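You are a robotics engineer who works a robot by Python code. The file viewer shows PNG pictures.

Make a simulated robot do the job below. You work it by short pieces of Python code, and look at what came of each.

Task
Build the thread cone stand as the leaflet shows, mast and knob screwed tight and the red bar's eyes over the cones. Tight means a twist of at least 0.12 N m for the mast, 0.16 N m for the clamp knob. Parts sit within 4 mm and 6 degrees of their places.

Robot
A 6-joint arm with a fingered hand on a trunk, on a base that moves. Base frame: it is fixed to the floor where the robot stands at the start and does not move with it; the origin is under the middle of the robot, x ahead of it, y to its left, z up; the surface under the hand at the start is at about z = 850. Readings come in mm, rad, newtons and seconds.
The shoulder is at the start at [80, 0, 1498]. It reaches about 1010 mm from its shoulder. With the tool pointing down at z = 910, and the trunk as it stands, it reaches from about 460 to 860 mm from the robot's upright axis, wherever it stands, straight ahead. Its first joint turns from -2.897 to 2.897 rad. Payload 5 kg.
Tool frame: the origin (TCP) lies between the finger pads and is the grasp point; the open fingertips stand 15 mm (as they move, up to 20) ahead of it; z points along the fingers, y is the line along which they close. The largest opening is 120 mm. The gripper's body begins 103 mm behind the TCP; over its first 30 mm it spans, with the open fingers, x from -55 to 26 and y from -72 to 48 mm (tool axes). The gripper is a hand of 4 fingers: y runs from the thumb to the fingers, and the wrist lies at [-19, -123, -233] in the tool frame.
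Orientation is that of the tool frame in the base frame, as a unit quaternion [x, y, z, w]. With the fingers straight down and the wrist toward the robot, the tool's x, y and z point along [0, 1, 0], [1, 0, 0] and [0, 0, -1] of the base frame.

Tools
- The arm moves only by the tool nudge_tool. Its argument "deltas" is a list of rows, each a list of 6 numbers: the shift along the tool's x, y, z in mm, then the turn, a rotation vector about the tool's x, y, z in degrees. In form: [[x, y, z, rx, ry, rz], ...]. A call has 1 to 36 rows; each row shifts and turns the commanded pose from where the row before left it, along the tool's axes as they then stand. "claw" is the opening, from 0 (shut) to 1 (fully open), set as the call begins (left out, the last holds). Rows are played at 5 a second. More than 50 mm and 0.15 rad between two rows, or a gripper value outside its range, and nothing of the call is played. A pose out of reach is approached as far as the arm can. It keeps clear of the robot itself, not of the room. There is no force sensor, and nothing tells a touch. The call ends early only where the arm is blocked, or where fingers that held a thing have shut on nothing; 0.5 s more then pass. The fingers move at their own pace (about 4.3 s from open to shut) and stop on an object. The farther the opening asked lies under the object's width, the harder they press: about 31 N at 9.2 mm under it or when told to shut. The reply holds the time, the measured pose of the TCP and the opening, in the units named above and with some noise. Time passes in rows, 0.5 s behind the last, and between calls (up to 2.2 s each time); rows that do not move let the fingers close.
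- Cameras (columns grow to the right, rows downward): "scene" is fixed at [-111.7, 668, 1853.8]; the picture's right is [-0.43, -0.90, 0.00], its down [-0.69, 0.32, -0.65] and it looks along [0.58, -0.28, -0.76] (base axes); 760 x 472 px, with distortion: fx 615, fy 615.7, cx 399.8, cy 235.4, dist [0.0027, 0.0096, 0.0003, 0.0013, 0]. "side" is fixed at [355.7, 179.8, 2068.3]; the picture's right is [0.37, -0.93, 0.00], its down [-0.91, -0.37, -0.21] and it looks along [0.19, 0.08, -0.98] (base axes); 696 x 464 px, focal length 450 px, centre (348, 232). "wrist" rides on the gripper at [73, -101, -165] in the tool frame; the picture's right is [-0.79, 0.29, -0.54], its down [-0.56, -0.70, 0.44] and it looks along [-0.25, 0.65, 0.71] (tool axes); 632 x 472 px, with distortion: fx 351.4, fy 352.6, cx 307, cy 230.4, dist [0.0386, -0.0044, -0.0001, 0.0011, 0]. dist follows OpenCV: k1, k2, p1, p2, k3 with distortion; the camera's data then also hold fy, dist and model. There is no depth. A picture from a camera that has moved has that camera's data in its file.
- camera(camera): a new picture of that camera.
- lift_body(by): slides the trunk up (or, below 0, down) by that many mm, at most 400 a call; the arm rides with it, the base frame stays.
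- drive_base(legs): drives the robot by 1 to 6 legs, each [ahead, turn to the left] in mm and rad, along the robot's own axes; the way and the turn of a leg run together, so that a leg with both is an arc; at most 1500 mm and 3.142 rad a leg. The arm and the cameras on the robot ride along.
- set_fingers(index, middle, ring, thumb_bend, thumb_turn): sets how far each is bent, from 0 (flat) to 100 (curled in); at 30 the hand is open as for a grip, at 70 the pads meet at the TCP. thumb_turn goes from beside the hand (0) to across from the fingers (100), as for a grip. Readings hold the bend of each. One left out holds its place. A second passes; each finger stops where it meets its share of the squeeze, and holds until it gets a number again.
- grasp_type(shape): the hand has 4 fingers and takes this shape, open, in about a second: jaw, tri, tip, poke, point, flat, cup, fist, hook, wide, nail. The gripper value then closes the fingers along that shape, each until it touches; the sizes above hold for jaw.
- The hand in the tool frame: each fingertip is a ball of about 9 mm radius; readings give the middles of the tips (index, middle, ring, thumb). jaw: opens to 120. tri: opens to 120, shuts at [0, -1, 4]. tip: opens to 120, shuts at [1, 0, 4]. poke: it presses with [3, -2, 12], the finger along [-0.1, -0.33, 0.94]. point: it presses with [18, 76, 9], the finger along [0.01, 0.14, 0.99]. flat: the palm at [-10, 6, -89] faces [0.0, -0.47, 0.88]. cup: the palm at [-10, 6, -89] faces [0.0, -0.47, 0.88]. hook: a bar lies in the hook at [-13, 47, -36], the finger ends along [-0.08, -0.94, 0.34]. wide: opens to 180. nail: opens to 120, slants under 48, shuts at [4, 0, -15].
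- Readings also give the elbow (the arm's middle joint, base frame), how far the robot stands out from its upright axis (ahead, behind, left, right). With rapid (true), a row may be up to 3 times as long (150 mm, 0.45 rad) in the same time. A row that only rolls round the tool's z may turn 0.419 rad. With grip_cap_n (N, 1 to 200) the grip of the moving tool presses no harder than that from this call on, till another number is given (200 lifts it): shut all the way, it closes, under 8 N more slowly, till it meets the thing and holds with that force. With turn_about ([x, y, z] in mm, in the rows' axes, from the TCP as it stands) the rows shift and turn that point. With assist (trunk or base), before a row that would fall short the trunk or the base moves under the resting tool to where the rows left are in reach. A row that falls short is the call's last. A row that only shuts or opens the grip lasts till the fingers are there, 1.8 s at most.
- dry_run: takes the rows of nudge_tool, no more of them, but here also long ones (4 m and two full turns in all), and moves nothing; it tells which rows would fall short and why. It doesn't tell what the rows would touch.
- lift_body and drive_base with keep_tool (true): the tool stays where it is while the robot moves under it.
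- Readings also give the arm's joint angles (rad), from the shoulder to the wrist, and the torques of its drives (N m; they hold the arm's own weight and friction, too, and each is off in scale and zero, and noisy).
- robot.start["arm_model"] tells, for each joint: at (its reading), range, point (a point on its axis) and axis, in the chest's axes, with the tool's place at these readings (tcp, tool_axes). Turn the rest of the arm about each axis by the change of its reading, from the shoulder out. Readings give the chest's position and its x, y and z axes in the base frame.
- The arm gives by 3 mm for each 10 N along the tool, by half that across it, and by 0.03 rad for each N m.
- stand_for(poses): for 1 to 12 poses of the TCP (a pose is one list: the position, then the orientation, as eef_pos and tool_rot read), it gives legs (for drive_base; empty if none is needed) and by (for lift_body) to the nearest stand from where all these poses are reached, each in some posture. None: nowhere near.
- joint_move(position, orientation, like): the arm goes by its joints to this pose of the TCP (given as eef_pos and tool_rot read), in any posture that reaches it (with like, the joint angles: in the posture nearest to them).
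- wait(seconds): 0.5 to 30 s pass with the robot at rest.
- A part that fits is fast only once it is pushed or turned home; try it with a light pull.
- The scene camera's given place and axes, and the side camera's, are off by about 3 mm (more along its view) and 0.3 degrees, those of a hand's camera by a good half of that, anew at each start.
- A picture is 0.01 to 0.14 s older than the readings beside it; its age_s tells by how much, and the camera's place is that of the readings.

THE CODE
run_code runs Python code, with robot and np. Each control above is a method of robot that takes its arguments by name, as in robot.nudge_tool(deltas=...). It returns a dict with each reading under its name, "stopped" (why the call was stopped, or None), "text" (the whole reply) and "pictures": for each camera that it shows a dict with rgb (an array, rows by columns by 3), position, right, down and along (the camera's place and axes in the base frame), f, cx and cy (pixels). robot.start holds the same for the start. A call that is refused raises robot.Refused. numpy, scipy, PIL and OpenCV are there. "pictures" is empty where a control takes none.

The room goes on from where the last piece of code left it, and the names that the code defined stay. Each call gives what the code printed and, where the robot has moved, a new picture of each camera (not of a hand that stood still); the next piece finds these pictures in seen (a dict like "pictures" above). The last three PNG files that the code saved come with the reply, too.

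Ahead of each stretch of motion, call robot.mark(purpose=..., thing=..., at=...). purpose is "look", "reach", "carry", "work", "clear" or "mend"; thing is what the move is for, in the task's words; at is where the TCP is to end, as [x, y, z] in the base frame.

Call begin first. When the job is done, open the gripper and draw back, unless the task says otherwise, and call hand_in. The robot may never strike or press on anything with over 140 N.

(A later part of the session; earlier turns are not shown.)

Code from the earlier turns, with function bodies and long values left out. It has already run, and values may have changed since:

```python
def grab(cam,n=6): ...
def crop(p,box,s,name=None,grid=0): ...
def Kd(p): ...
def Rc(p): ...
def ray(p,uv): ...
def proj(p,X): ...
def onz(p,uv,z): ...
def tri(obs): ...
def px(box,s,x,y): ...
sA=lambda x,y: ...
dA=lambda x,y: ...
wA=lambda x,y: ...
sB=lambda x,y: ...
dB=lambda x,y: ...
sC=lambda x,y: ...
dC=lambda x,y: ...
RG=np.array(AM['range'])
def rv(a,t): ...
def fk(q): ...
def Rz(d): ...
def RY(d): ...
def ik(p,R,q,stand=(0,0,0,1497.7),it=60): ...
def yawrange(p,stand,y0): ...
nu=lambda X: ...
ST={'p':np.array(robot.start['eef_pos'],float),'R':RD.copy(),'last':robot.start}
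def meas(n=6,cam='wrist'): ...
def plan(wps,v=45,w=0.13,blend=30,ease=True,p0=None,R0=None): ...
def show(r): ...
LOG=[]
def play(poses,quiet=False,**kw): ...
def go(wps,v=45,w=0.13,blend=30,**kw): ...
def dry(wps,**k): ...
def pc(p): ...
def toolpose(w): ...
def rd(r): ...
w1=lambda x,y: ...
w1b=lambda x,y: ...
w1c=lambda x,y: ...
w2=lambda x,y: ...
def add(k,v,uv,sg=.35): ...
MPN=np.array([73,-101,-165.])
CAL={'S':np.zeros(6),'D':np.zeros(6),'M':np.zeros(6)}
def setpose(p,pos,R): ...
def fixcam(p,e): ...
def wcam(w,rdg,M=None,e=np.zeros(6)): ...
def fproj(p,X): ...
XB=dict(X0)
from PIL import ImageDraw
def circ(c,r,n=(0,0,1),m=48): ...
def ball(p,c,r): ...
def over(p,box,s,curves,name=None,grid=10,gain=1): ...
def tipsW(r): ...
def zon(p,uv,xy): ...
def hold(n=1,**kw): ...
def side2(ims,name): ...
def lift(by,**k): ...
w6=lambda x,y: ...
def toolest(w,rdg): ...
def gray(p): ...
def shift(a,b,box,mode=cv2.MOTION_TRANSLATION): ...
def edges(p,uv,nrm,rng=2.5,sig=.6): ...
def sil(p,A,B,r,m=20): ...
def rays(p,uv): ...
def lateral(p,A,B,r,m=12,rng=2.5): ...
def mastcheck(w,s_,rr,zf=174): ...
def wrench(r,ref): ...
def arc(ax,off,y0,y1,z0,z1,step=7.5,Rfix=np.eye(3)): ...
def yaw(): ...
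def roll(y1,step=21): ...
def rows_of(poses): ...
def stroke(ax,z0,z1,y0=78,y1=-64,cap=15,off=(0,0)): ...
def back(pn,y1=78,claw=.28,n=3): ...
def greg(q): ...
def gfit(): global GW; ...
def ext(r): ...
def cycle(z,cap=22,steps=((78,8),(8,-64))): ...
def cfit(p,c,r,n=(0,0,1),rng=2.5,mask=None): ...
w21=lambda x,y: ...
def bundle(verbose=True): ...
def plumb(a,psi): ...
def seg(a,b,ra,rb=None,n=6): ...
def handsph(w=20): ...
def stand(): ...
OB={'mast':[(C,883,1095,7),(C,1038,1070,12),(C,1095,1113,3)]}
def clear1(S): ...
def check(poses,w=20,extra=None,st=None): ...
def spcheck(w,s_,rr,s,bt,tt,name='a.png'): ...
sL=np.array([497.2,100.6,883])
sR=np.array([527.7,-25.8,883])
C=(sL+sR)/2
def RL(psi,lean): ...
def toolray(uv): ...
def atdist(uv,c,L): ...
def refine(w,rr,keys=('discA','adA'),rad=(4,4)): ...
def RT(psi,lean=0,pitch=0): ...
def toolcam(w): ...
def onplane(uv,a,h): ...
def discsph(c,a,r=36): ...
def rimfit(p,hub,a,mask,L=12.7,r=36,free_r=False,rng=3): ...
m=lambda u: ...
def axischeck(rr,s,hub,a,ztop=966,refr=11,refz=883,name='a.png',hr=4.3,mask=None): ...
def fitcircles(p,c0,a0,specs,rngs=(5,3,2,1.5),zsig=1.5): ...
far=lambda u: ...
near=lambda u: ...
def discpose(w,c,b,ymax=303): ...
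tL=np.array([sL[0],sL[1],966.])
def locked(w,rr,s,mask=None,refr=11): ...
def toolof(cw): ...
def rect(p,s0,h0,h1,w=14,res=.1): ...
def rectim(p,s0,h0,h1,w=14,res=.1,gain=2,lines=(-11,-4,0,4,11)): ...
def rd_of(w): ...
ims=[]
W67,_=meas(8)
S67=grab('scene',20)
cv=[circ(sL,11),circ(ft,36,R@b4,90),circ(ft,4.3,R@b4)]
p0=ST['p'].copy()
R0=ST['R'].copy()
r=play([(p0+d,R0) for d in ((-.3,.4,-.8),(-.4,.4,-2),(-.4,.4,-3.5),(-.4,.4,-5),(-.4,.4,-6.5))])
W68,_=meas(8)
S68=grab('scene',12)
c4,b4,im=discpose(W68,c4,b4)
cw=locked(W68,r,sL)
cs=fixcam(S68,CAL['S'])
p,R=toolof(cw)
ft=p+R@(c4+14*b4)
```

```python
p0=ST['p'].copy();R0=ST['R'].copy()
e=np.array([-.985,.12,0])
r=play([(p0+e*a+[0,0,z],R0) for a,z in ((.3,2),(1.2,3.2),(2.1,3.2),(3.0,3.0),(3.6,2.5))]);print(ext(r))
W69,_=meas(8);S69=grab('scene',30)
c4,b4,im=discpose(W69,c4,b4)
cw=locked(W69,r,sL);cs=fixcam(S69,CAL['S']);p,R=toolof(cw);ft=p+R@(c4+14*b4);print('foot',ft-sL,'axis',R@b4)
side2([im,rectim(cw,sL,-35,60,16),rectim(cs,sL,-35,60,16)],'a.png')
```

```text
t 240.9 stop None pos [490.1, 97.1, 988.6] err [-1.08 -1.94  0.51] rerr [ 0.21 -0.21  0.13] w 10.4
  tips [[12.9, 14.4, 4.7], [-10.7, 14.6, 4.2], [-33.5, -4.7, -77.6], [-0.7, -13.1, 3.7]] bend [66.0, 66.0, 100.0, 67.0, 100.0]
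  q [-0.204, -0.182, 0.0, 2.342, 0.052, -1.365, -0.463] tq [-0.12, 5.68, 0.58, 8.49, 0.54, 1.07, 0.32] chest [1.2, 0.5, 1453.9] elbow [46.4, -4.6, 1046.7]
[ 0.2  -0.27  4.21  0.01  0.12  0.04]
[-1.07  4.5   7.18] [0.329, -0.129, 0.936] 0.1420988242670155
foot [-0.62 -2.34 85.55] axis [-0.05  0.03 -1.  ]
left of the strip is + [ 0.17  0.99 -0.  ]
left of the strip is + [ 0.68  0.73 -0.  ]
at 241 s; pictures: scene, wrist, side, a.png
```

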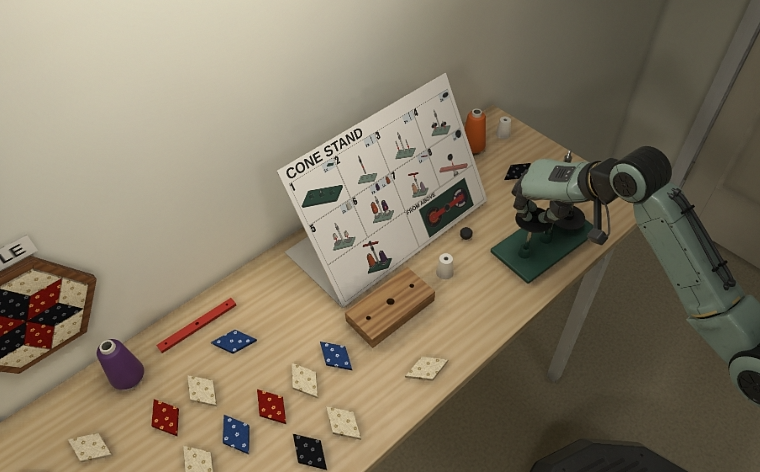

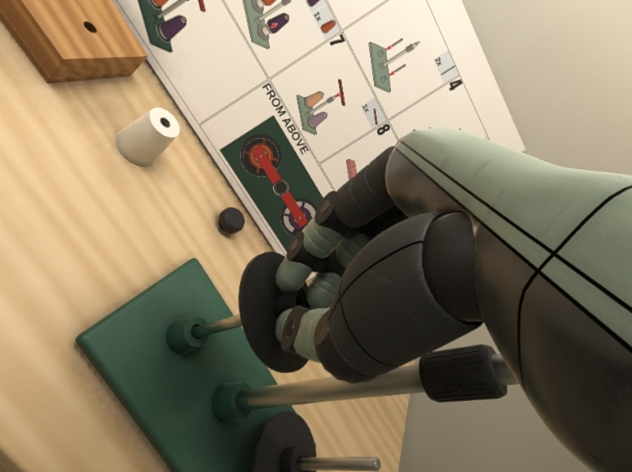

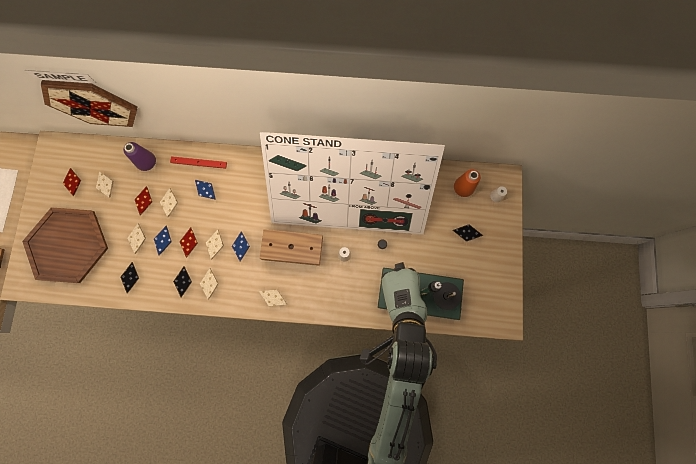

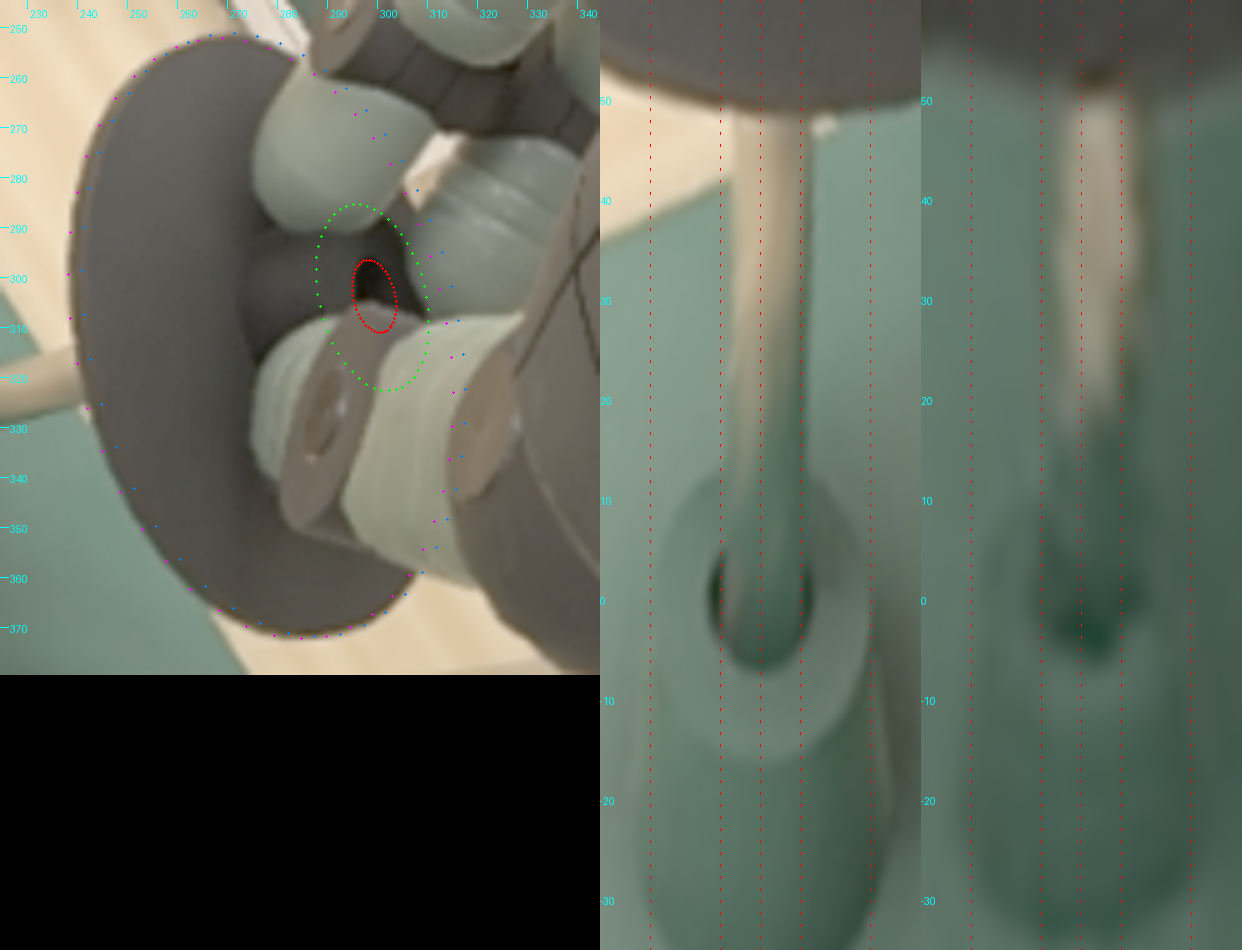

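```python
p0=ST['p'].copy();R0=ST['R'].copy()
e=np.array([-.985,.17,0])
r=play([(p0+e*a+[0,0,z],R0) for a,z in ((.7,0),(1.4,-.2),(2.1,-.4),(2.8,-.6),(3.5,-.8))]);print(ext(r))
W70,_=meas(8);S70=grab('scene',30)
c4,b4,im=discpose(W70,c4,b4)
cw=locked(W70,r,sL);cs=fixcam(S70,CAL['S']);p,R=toolof(cw);ft=p+R@(c4+14*b4);print('foot',ft-sL,'axis',R@b4)
side2([im,rectim(cw,sL,-35,60,16),rectim(cs,sL,-35,60,16)],'a.png')
```

```text
t 242.2 stop None pos [488.6, 98.3, 986.6] err [ 0.87 -1.34 -0.69] rerr [ 0.15 -0.03  0.26] w 10.4
  tips [[12.9, 14.4, 4.7], [-10.7, 14.6, 4.2], [-33.5, -4.7, -77.6], [0.5, -13.8, 2.4]] bend [66.0, 66.0, 100.0, 67.0, 100.0]
  q [-0.208, -0.19, 0.0, 2.342, 0.051, -1.358, -0.461] tq [-0.42, 7.28, 0.66, 10.24, 0.53, 1.68, 0.36] chest [0.7, 0.3, 1453.5] elbow [43.0, -11.1, 1051.0]
[ 0.02 -0.58  0.43  0.07  0.12  0.14]
[-0.83  4.33  7.28] [0.332, -0.126, 0.935] 0.18986119456203998
foot [-3.43 -1.77 83.35] axis [-0.05  0.03 -1.  ]
left of the strip is + [ 0.17  0.99 -0.  ]
left of the strip is + [ 0.68  0.73 -0.  ]
at 242 s; pictures: scene, wrist, side, a.png
```

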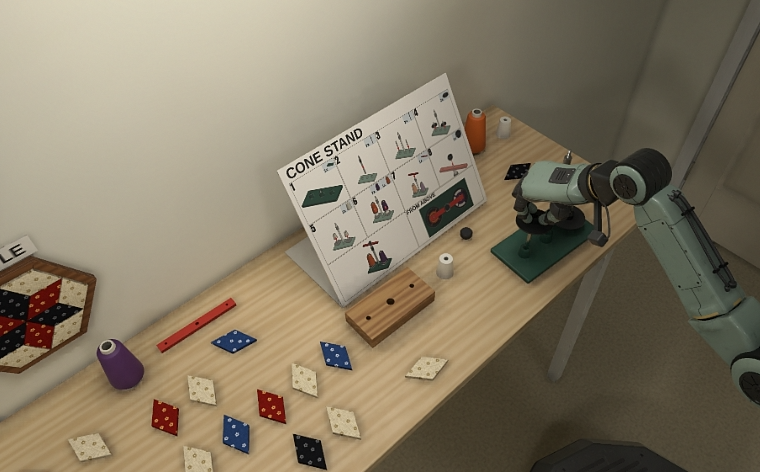

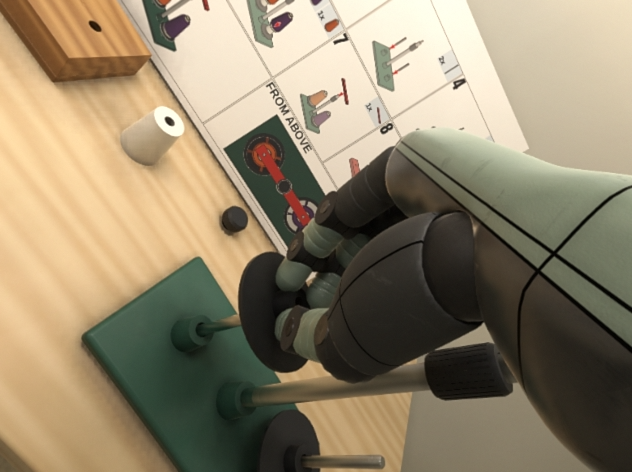

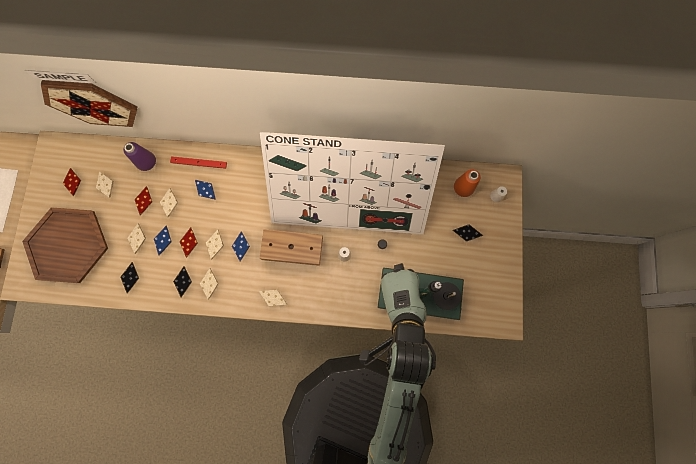

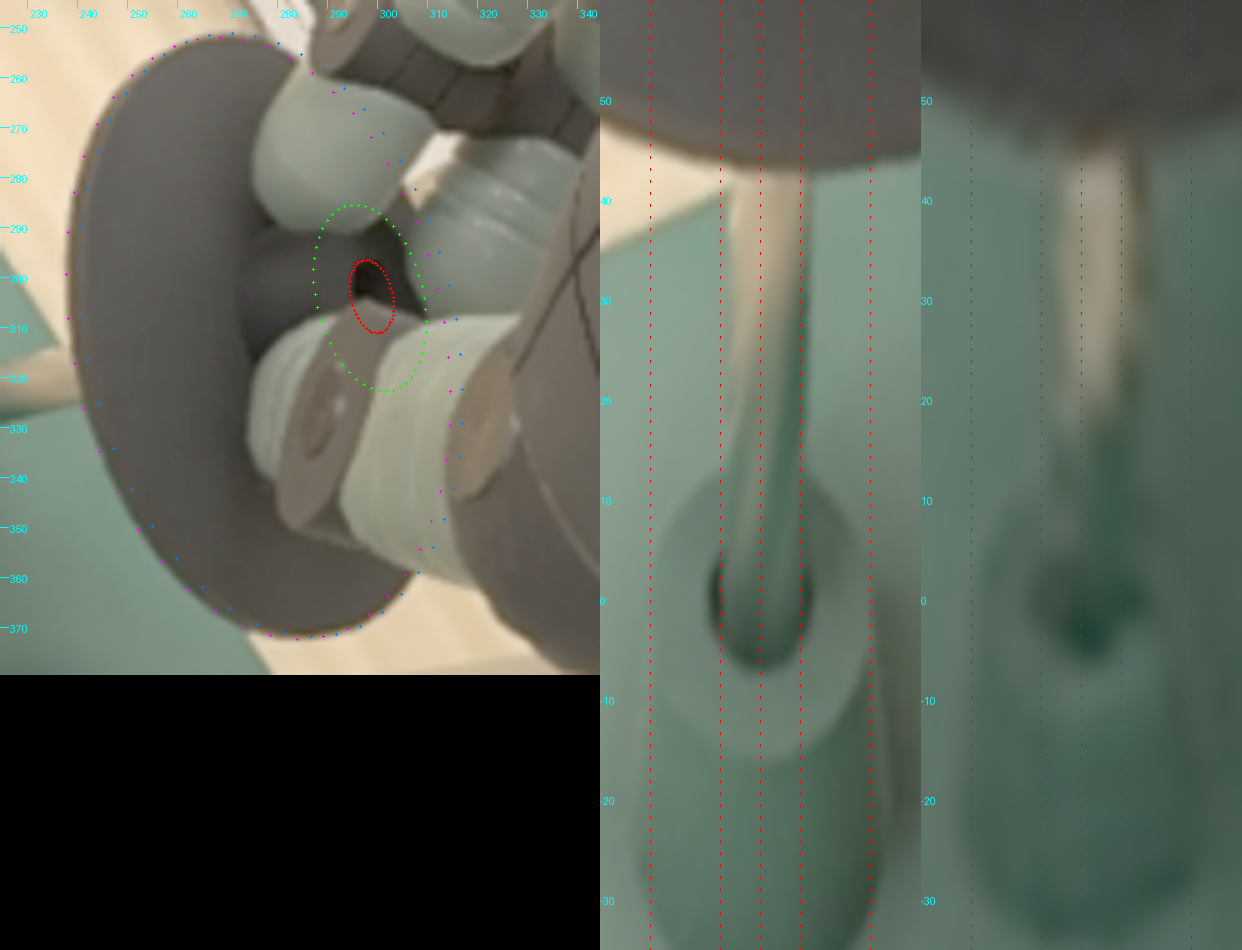

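```python
p0=ST['p'].copy();R0=ST['R'].copy();foot=c4+14*b4;F0=p0+R0@foot
Ra=plumb(b4,33);be=np.array([.23,-.08,.97]);Rb_=plumb(be,33)
mid=c4+7*b4;M0=p0+R0@mid;Mx=F0+[3.2,1.2,7]
wps=[(Mx+[-1.5,-.6,-4]-Ra@mid,Ra),(Mx+[0,0,-14]-Ra@mid,Ra)]
P1=plan(wps,v=4,w=.025,blend=2)
P2=plan([(Mx+[0,0,-45]-Ra@mid,Ra),(Mx+[0,0,-79]-Rb_@mid,Rb_)],v=10,w=.04,blend=5,p0=P1[-1][0],R0=P1[-1][1])
check(P1+P2,w=10);check(P2[-1:],w=29)
r=play(P1+P2[:4]);print(ext(r))
W71,_=meas(4);c5,b5,im=discpose(W71,c4,b4);im.save('a.png')
```

```text
n 16 ik 0.0 [-0.19 -0.23  0.    2.15  0.1  -1.17 -0.47] {'mast': (20.7, 15), 'spindles': (-1.6, 8), 'discR': (82.8, 15), 'leaflet': (147.1, 15), 'wall': (340.4, 15)}
n 1 ik 0.0 [-0.19 -0.23  0.    2.15  0.1  -1.17 -0.47] {'mast': (20.7, 0), 'spindles': (2.0, 0), 'discR': (81.6, 0), 'leaflet': (139.2, 0), 'wall': (335.0, 0)}
t 244.8 stop None pos [489.5, 99.5, 943.9] err [-0.41 -1.95 -0.44] rerr [-0.03 -0.01  0.17] w 10.4
  tips [[12.9, 14.4, 4.7], [-10.7, 14.6, 4.2], [-33.5, -4.7, -77.6], [0.5, -13.8, 2.4]] bend [66.0, 66.0, 100.0, 67.0, 100.0]
  q [-0.246, -0.26, 0.0, 2.246, -0.01, -1.15, -0.45] tq [0.24, 6.19, 0.68, 10.66, 0.52, 1.84, 0.29] chest [0.4, 0.2, 1453.6] elbow [13.5, -18.9, 1052.2]
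[-0.6  -0.04  0.87 -0.06  0.14 -0.06]
[-1.    4.32  7.54] [0.327, -0.113, 0.938] 0.2628126233190662
at 245 s; pictures: scene, wrist, side, a.png
```

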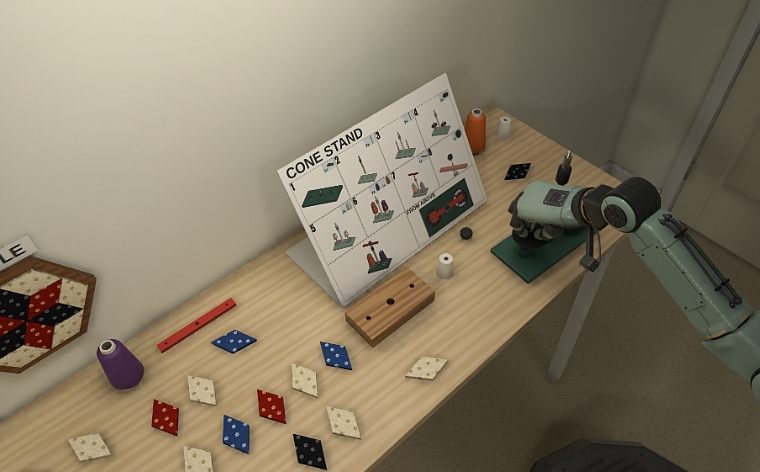

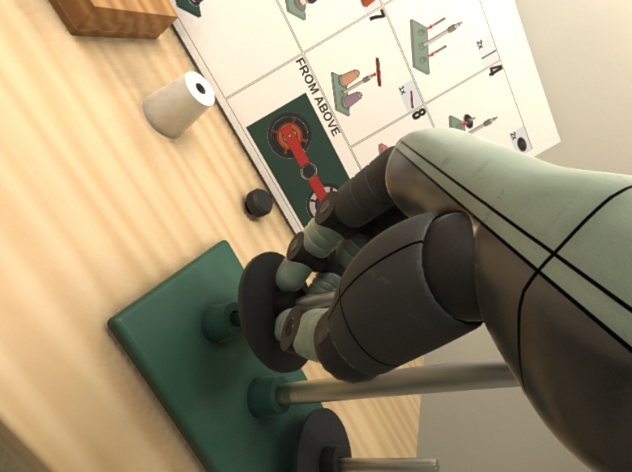

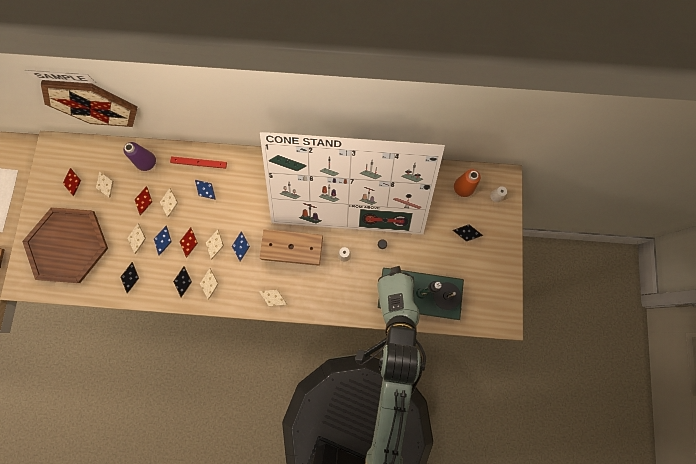

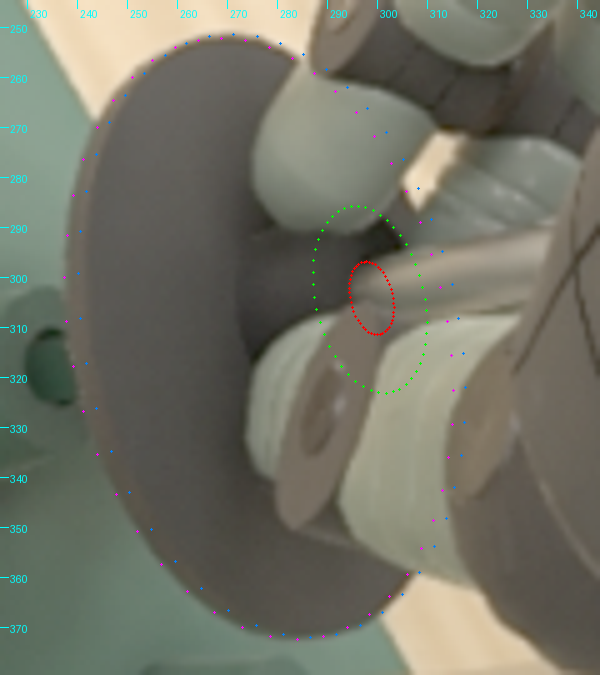

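```python
P3=plan([(Mx+[0,1,-62]-plumb((be+b4)/2,33)@mid,plumb((be+b4)/2,33)),(Mx+[0,1,-81]-Rb_@mid,Rb_)],v=10,w=.04,blend=5)
check(P3,w=10);check(P3[-1:],w=48)
r=play(P3);e_=ext(r);print(e_)
if np.linalg.norm(e_[:3])<6:
    robot.mark(purpose='clear',thing='second disc',at=[492,101,1000])
    r=play([(ST['p']+[0,0,z],ST['R']) for z in (0,0,.5,1.5)],claw=.38);print(ext(r))
W72,_=meas(6);S72=grab('scene',10)
side2([crop(W72,(180,220,400,472),3.5),crop(S72,(485,180,600,290),7)],'a.png')
```

```text
n 5 ik 0.0 [-0.19 -0.23  0.    2.14  0.09 -1.16 -0.47] {'mast': (22.0, 4), 'spindles': (-1.4, 0), 'discR': (83.3, 4), 'leaflet': (146.0, 4), 'wall': (340.1, 4)}
n 1 ik 0.0 [-0.19 -0.23  0.    2.14  0.09 -1.16 -0.47] {'mast': (22.0, 0), 'spindles': (0.9, 0), 'discR': (81.1, 0), 'leaflet': (130.0, 0), 'wall': (329.2, 0)}
t 246.1 stop None pos [492.5, 99.4, 905.3] err [ 1.3  -2.23 -1.21] rerr [ 0.01 -0.38  0.23] w 10.3
  tips [[12.9, 14.4, 4.7], [-10.7, 14.6, 4.2], [-33.5, -4.7, -77.6], [0.5, -13.8, 2.4]] bend [66.0, 67.0, 100.0, 67.0, 100.0]
  q [-0.182, -0.23, 0.0, 2.142, 0.101, -1.152, -0.482] tq [-0.12, 5.52, 0.69, 9.78, 0.94, 0.66, 0.36] chest [0.8, 0.2, 1453.6] elbow [28.3, -12.0, 1046.7]
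[ 2.8  -0.29  1.3  -0.03 -0.06 -0.03]
t 248.6 stop None pos [491.3, 101.1, 906.9] err [ 0.1  -0.53 -1.11] rerr [ 0.   -0.11  0.37] w 46.4
  tips [[11.5, 31.7, 4.2], [-11.0, 32.5, 4.3], [-33.0, -8.0, -65.9], [0.2, -32.2, 3.2]] bend [55.0, 55.0, 95.0, 55.0, 100.0]
  q [-0.183, -0.23, 0.0, 2.145, 0.101, -1.161, -0.48] tq [0.1, 7.72, 0.58, 10.97, 0.67, 1.52, 0.31] chest [0.5, 0.2, 1453.6] elbow [28.3, -12.0, 1046.7]
[-0.09  0.01 -0.36  0.02 -0.05  0.01]
at 249 s; pictures: scene, wrist, side, a.png
```

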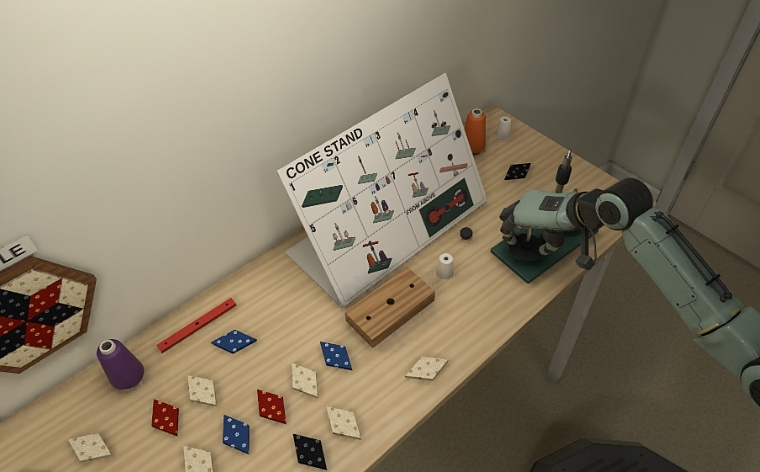

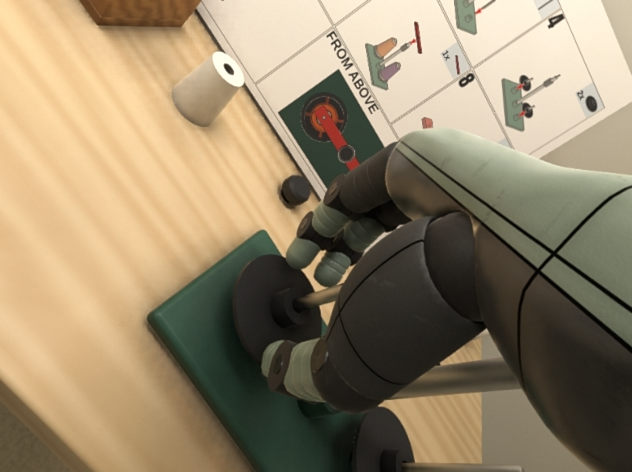

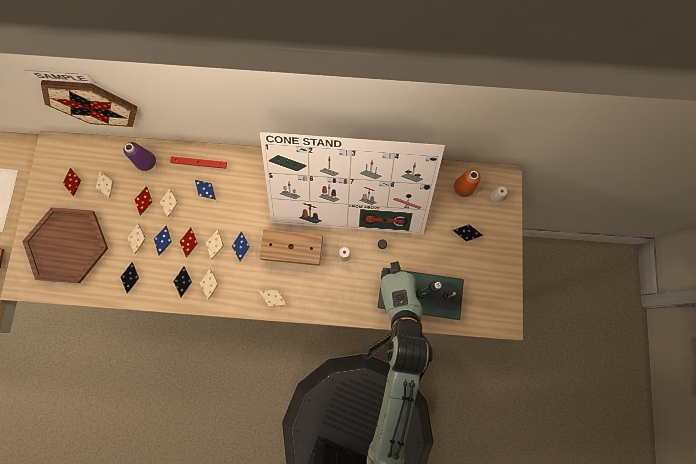

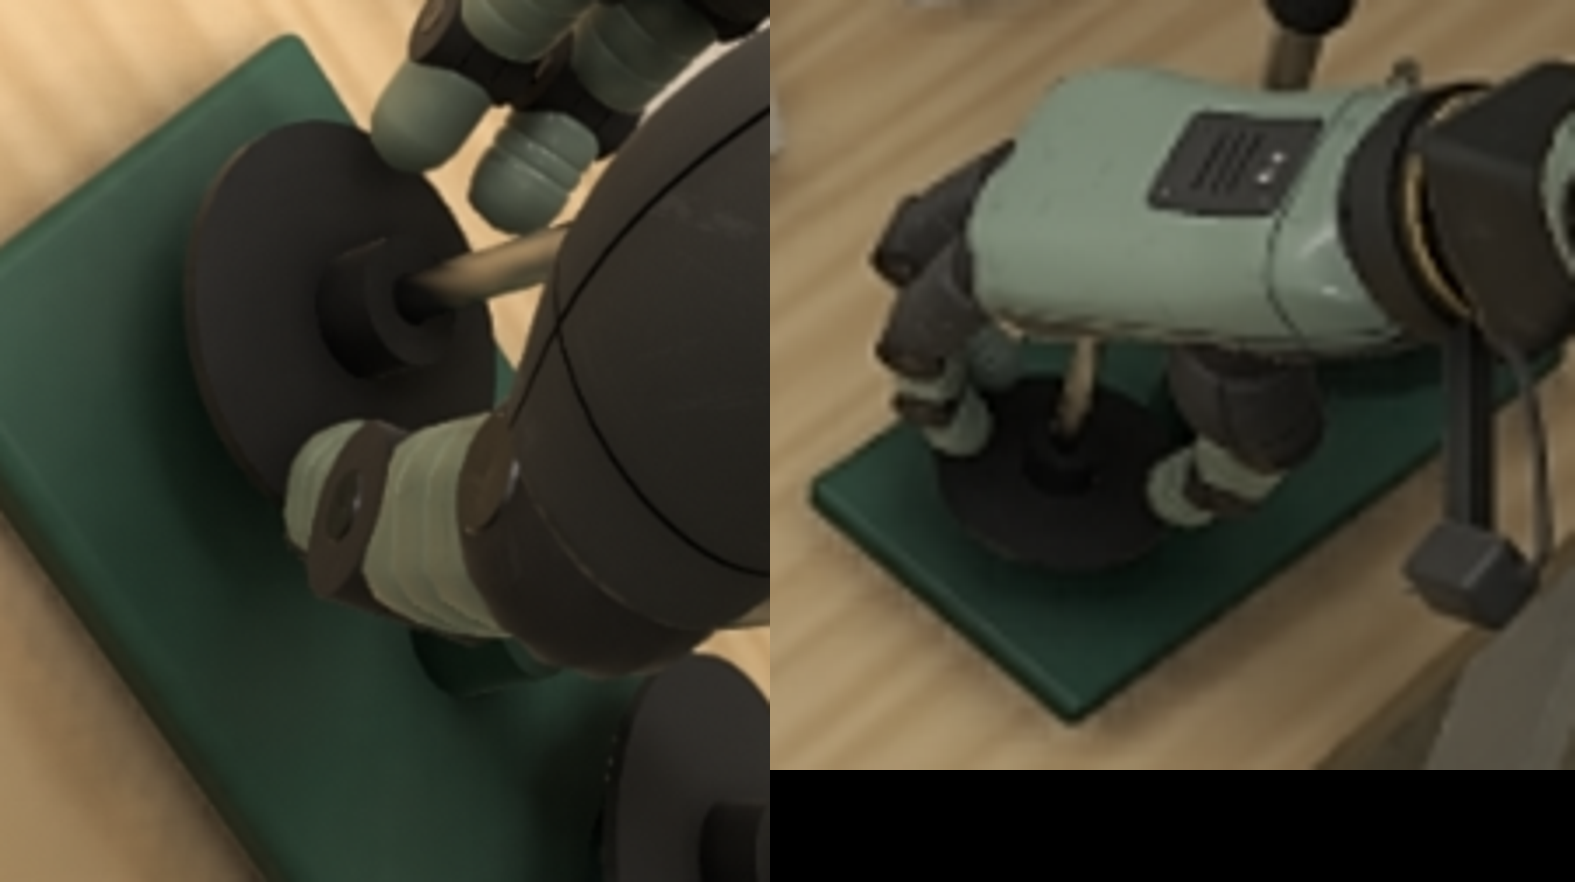

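```python
print(OB)
sp=OB.pop('spindles')
for psi in (25,33,40):
  for lean in (6,9,12):
    R=RT(psi,lean,0);print(psi,lean,end=' ');check([(np.array([sL[0],sL[1],z]),R) for z in (1030,1000,970,950,930)],w=28,st=(0,0,0,1490))
OB['spindles']=sp
cw=locked(W72,ST['last'],sL+[0,0,14]) ;cw=wcam(W72,rd(ST['last']))
A=XB['adA']
over(cw,(160,35,260,135),9,[circ(A,13.3),circ(A,4.2),circ(A-[0,0,43],17.3)],name='a.png')
```

```text
{'mast': [(array([512.45,  37.4 , 883.  ]), 883, 1093, 7), (array([512.45,  37.4 , 883.  ]), 1036, 1068, 12), (array([512.45,  37.4 , 883.  ]), 1093, 1111, 3)], 'spindles': [(array([497.2, 100.6, 883. ]), 883, 966, 4), (array([527.7, -25.8, 883. ]), 883, 966, 4)], 'discR': [(array([527.7, -25.8, 883. ]), 883, 886, 36), (array([527.7, -25.8, 883. ]), 886, 897, 11)]}
25 6 n 5 ik 0.0 [-0.17 -0.15  0.    2.08  0.08 -1.28 -0.3 ] {'mast': (4.9, 3), 'discR': (89.0, 4), 'leaflet': (143.1, 4), 'wall': (324.4, 0)}
25 9 n 5 ik 0.0 [-0.21 -0.16  0.    2.08  0.01 -1.26 -0.28] {'mast': (11.0, 4), 'discR': (89.1, 4), 'leaflet': (143.4, 4), 'wall': (324.7, 0)}
25 12 n 5 ik 0.0 [-0.25 -0.17  0.    2.09 -0.06 -1.25 -0.26] {'mast': (17.2, 4), 'discR': (89.3, 4), 'leaflet': (143.7, 4), 'wall': (325.0, 4)}
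33 6 n 5 ik 0.0 [-0.12 -0.14  0.    2.07  0.2  -1.3  -0.48] {'mast': (2.5, 4), 'discR': (87.1, 4), 'leaflet': (142.2, 4), 'wall': (324.7, 0)}
33 9 n 5 ik 0.0 [-0.16 -0.15  0.    2.08  0.14 -1.28 -0.47] {'mast': (9.2, 4), 'discR': (86.9, 4), 'leaflet': (142.5, 4), 'wall': (325.3, 4)}
33 12 n 5 ik 0.0 [-0.19 -0.17  0.    2.09  0.07 -1.25 -0.45] {'mast': (15.9, 4), 'discR': (86.8, 4), 'leaflet': (142.7, 4), 'wall': (325.9, 4)}
40 6 n 5 ik 0.0 [-0.08 -0.12  0.    2.05  0.29 -1.34 -0.63] {'mast': (0.8, 4), 'discR': (84.6, 4), 'leaflet': (141.8, 4), 'wall': (323.1, 0)}
40 9 n 5 ik 0.0 [-0.11 -0.14  0.    2.06  0.24 -1.31 -0.63] {'mast': (7.2, 4), 'discR': (84.5, 4), 'leaflet': (142.0, 4), 'wall': (325.5, 4)}
40 12 n 5 ik 0.0 [-0.14 -0.16  0.    2.08  0.18 -1.27 -0.62] {'mast': (13.8, 4), 'discR': (84.4, 4), 'leaflet': (142.3, 4), 'wall': (327.3, 0)}
at 249 s; pictures: a.png
```

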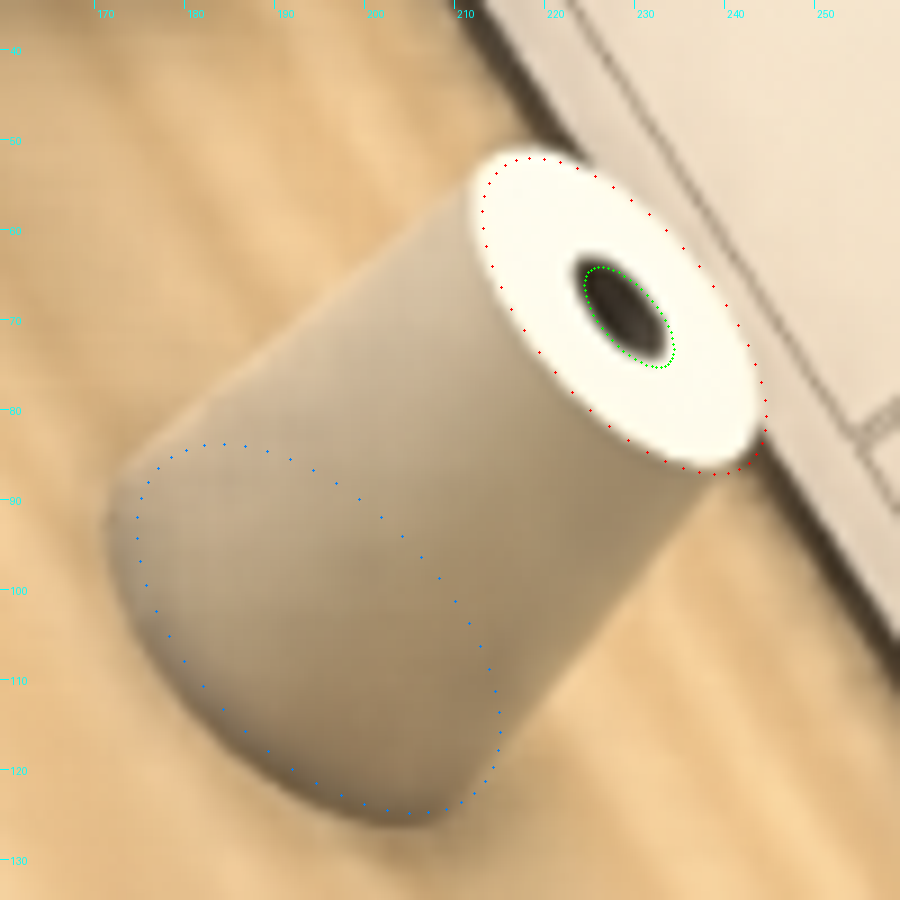

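```python
OB['spindles']=[(sL,883,968,4),(sR,883,968,4)]
OB['discL']=[(sL,883,886,36),(sL,886,897,11)]
RA=RT(27,9,1.5);gA=np.array([0,1.4,4.2])
pA=np.array([A[0]-.3,A[1]+.3,880.5])-RA@gA
p0=ST['p'].copy()
wps=[(p0+[0,2,72],ST['R']),(pA+[-12,-50,95],RA),(pA+[0,0,70],RA),(pA+[0,0,34],RA)]
P=plan(wps,v=35,blend=30);check(P,w=46)
print(robot.dry_run(deltas=rows_of(P))['text'][:300])
for tz in (1454,1470,1485):
    print(tz,[ (z,round(ik(np.array([sL[0],sL[1],z]),RA,ST['last']['joint angles'],(0,0,0,tz))[1],1)) for z in (1000,1010,1020,1030)])
print(RG)
```

```text
n 10 ik 0.0 [-0.6   0.07  0.    1.9  -0.21 -1.32  0.05] {'mast': (21.4, 0), 'discR': (85.2, 0), 'spindles': (6.5, 0), 'discL': (19.7, 0), 'leaflet': (58.3, 9), 'wall': (237.8, 8)}
every row is in reach
fingertips at the last pose, as now bent (base frame): [[553.0, 289.0, 912.0], [564.0, 269.0, 916.0], [532.0, 240.0, 987.0], [502.0, 249.0, 913.0]]
1454 [(1000, np.float64(0.0)), (1010, np.float64(0.0)), (1020, np.float64(0.0)), (1030, np.float64(0.0))]
1470 [(1000, np.float64(0.0)), (1010, np.float64(0.0)), (1020, np.float64(0.0)), (1030, np.float64(0.0))]
1485 [(1000, np.float64(0.0)), (1010, np.float64(0.0)), (1020, np.float64(0.0)), (1030, np.float64(0.0))]
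[[-2.86  2.86]
 [-1.15  2.16]
 [ 0.    0.  ]
 [ 0.03  2.57]
 [-2.86  2.86]
 [-2.01  2.01]
 [-3.    3.  ]]
at 249 s; pictures: scene, wrist, side
```

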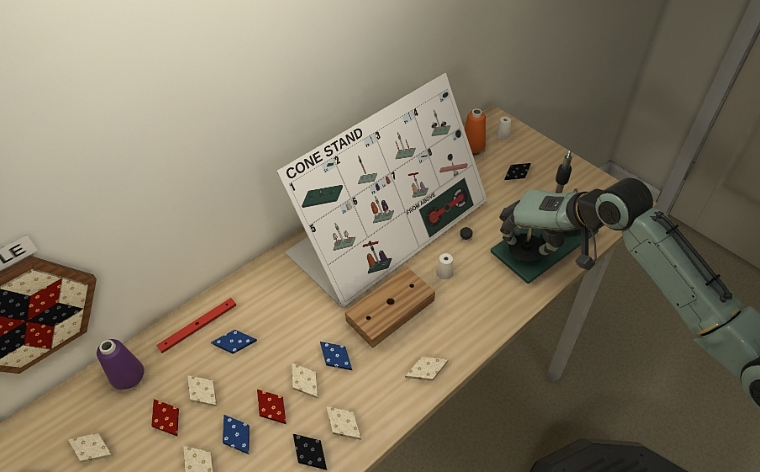

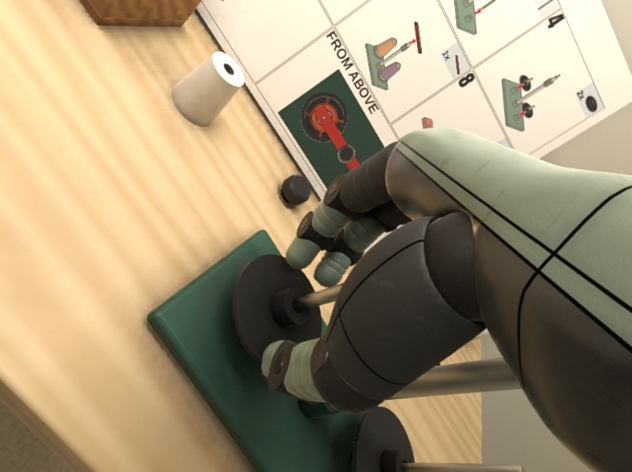

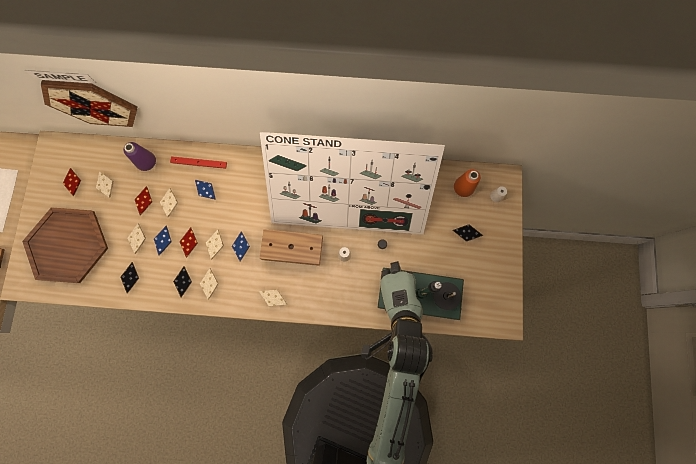

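```python
robot.mark(purpose='reach',thing='first cone adapter',at=pA.round().tolist())
wps=[(p0+[0,2,76],ST['R']),(pA+[-12,-50,98],RA),(pA+[0,0,65],RA),(pA+[0,0,6],RA)]
P=plan(wps,v=32,blend=28)+[(pA+[0,0,2],RA),(pA,RA)];check(P,w=46)
r=play(P);print(ext(r))
W73,_=meas(6);S73=grab('scene',16);D73=grab('side',16)
cw=wcam(W73,rd(r));cs=fixcam(S73,CAL['S']);cd=fixcam(D73,CAL['D'])
tL=np.array([sL[0],sL[1],967.6]);tR=np.array([sR[0],sR[1],967.6])
cv=[circ(tL,3),circ(tR,3),circ(sL+[0,0,2],36),circ(sR+[0,0,2],36),circ([C[0],C[1],1111],3),circ(sL+[0,0,14],11),circ(sR+[0,0,14],11)]
over(cw,(220,220,370,400),6,[circ(A,13.3),circ(A,4.2),circ(A-[0,0,43],17.3)],name='a.png',gain=1.4)
side2([over(cs,(495,145,595,275),8,cv,gain=1.8),over(cd,(380,265,470,325),12,cv,gain=1.8)],'b.png')
```

```text
n 14 ik 0.0 [-0.6   0.05  0.    1.82 -0.21 -1.22  0.07] {'mast': (21.3, 0), 'discR': (84.7, 0), 'spindles': (5.5, 0), 'discL': (18.7, 0), 'leaflet': (41.4, 13), 'wall': (237.8, 9)}
t 251.7 stop None pos [529.0, 263.6, 883.3] err [-2.13 -2.72 -1.31] rerr [-0.01 -0.17  0.23] w 46.4
  tips [[11.5, 31.7, 4.2], [-11.0, 32.5, 4.3], [-33.0, -8.0, -65.9], [0.2, -32.2, 3.2]] bend [55.0, 55.0, 95.0, 55.0, 100.0]
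  q [-0.593, 0.049, 0.0, 1.822, -0.213, -1.211, 0.07] tq [0.15, 13.3, 0.66, 11.01, 0.09, 1.54, 0.31] chest [0.5, 0.2, 1453.6] elbow [129.5, 30.2, 1049.8]
[ 0.25  0.22  0.16 -0.07  0.12 -0.  ]
at 252 s; pictures: scene, wrist, side, a.png, b.png
```

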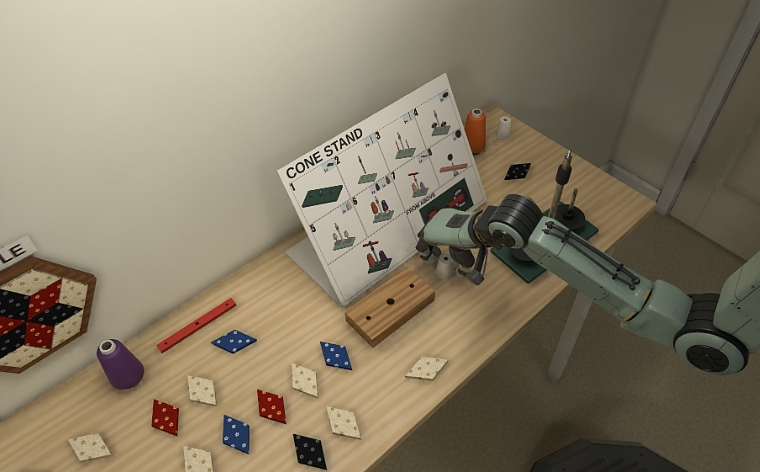

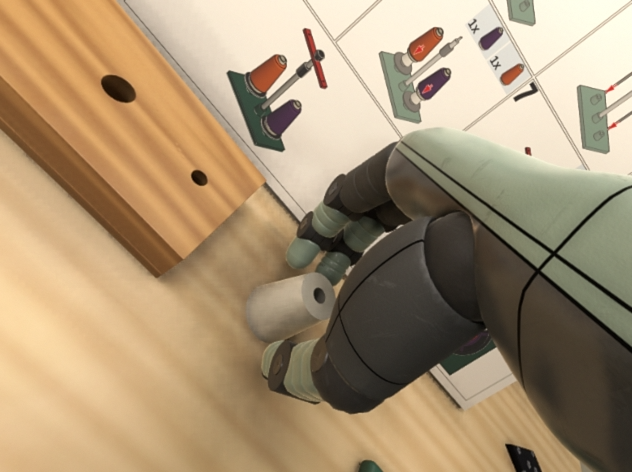

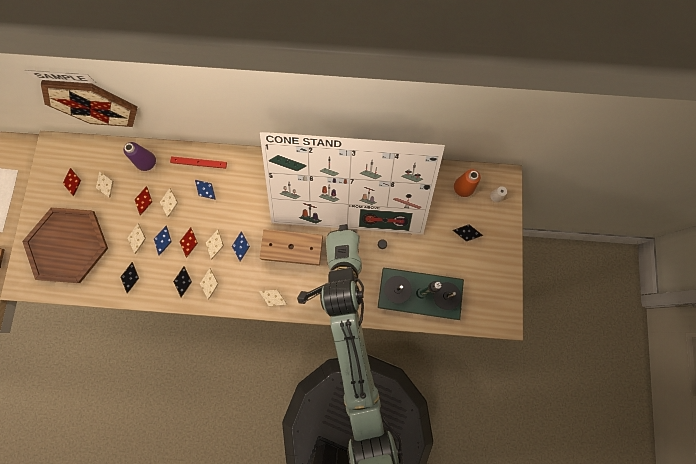

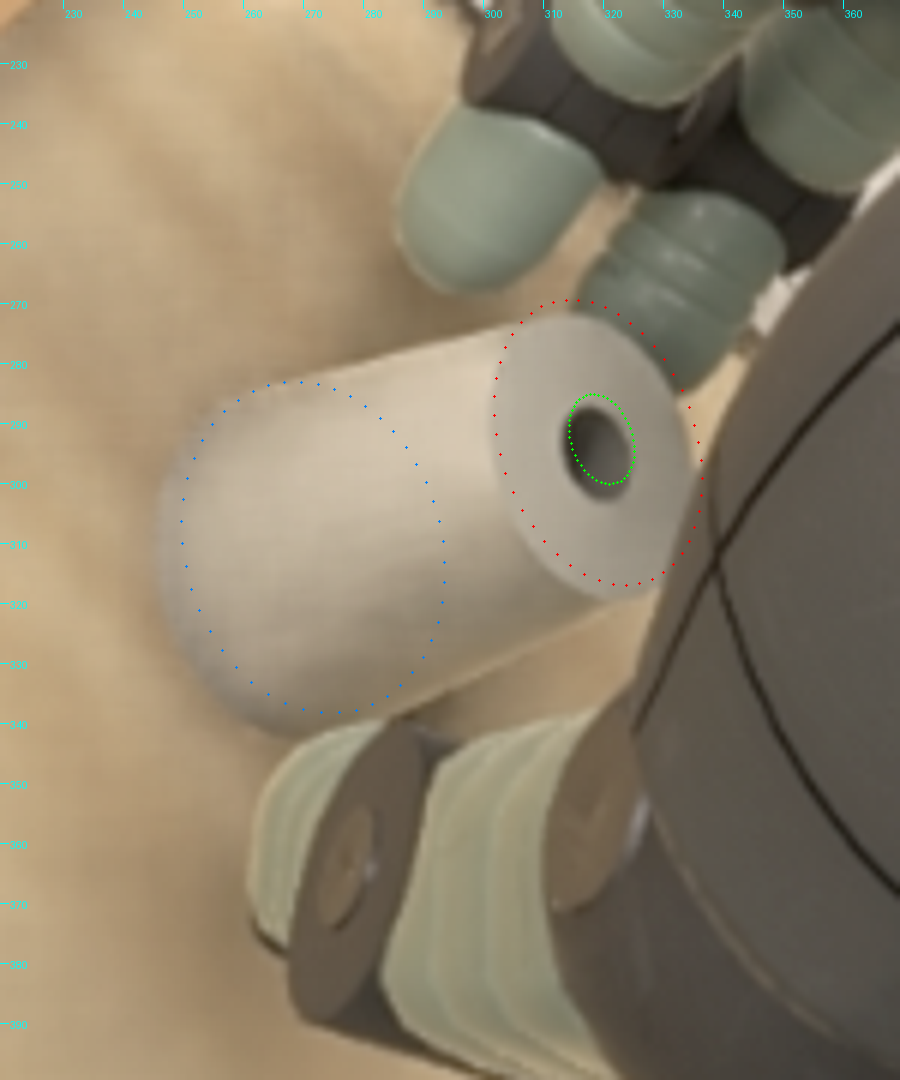

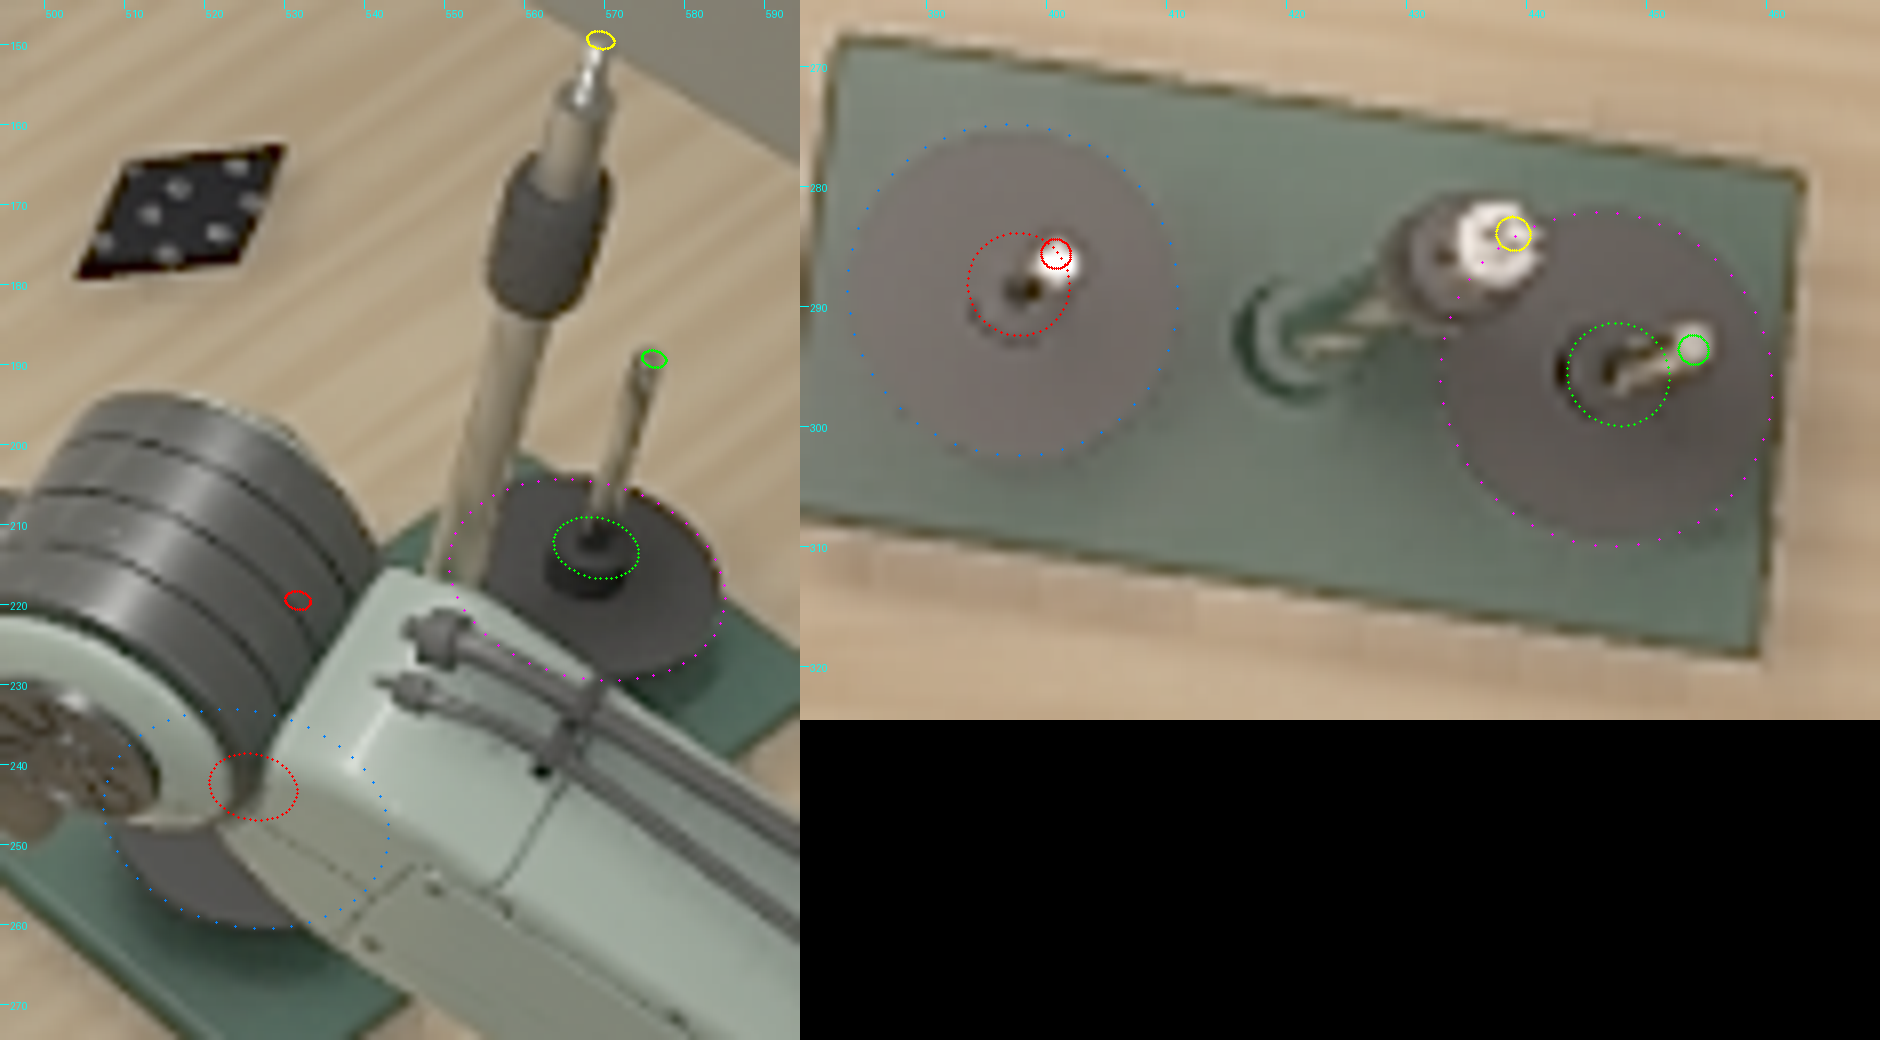

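```python
r73=ST['last'];p,R=toolof(cw);tc=toolcam(W73);a0=R.T@np.array([0,0,-1.])
f=cfit(cw,A,4.2,rng=3.5);f2=cfit(cw,onz(cw,f[0],A[2]),13.3);print(f,f2)
Aw=onz(cw,f2[0],A[2]);cA=R.T@(Aw-p);print(Aw,cA,a0,'at tips',cA+a0*(4.2-cA[2])/a0[2])
def conesil(p,c,a,r0,r1,L,m=14,t0=.05,t1=.95):
    out=[]
    for t in np.linspace(t0,t1,m):
        X=c+a*L*t;rr=r0+(r1-r0)*t;v=p['position']-X;va=v@a;vr=v-va*a;d=np.linalg.norm(vr);e1=vr/d;e2=np.cross(a,e1)
        k=(r1-r0)/L;cs_=np.clip((rr+k*va)/d,-1,1);sn=np.sqrt(1-cs_**2)
        out.append([X+rr*(cs_*e1+sn*e2),X+rr*(cs_*e1-sn*e2)])
    out=np.array(out);return out[:,0],out[:,1]
ims=[]
for L,rb in((43,18.3),(45,18)):
    ims.append(over(tc,(235,260,345,355),8,[circ(cA,13.3,a0),circ(cA,4.2,a0),circ(cA+L*a0,rb,a0),np.vstack(conesil(tc,cA,a0,13.3,rb,L))],gain=1))
side2(ims,'a.png')
```

```text
(array([319.09, 295.16]), np.float64(4.369694566679283), 0.0979387519709837, array([-0.78,  2.49])) (array([319.01, 295.04]), np.float64(13.227690717211672), 0.14699941954337017, array([-0.08, -0.12]))
[531.54 265.43 896.49] [ -1.63   3.47 -13.  ] [ 0.16 -0.03  0.99] at tips [1.13 2.98 4.2 ]
at 252 s; pictures: a.png
```

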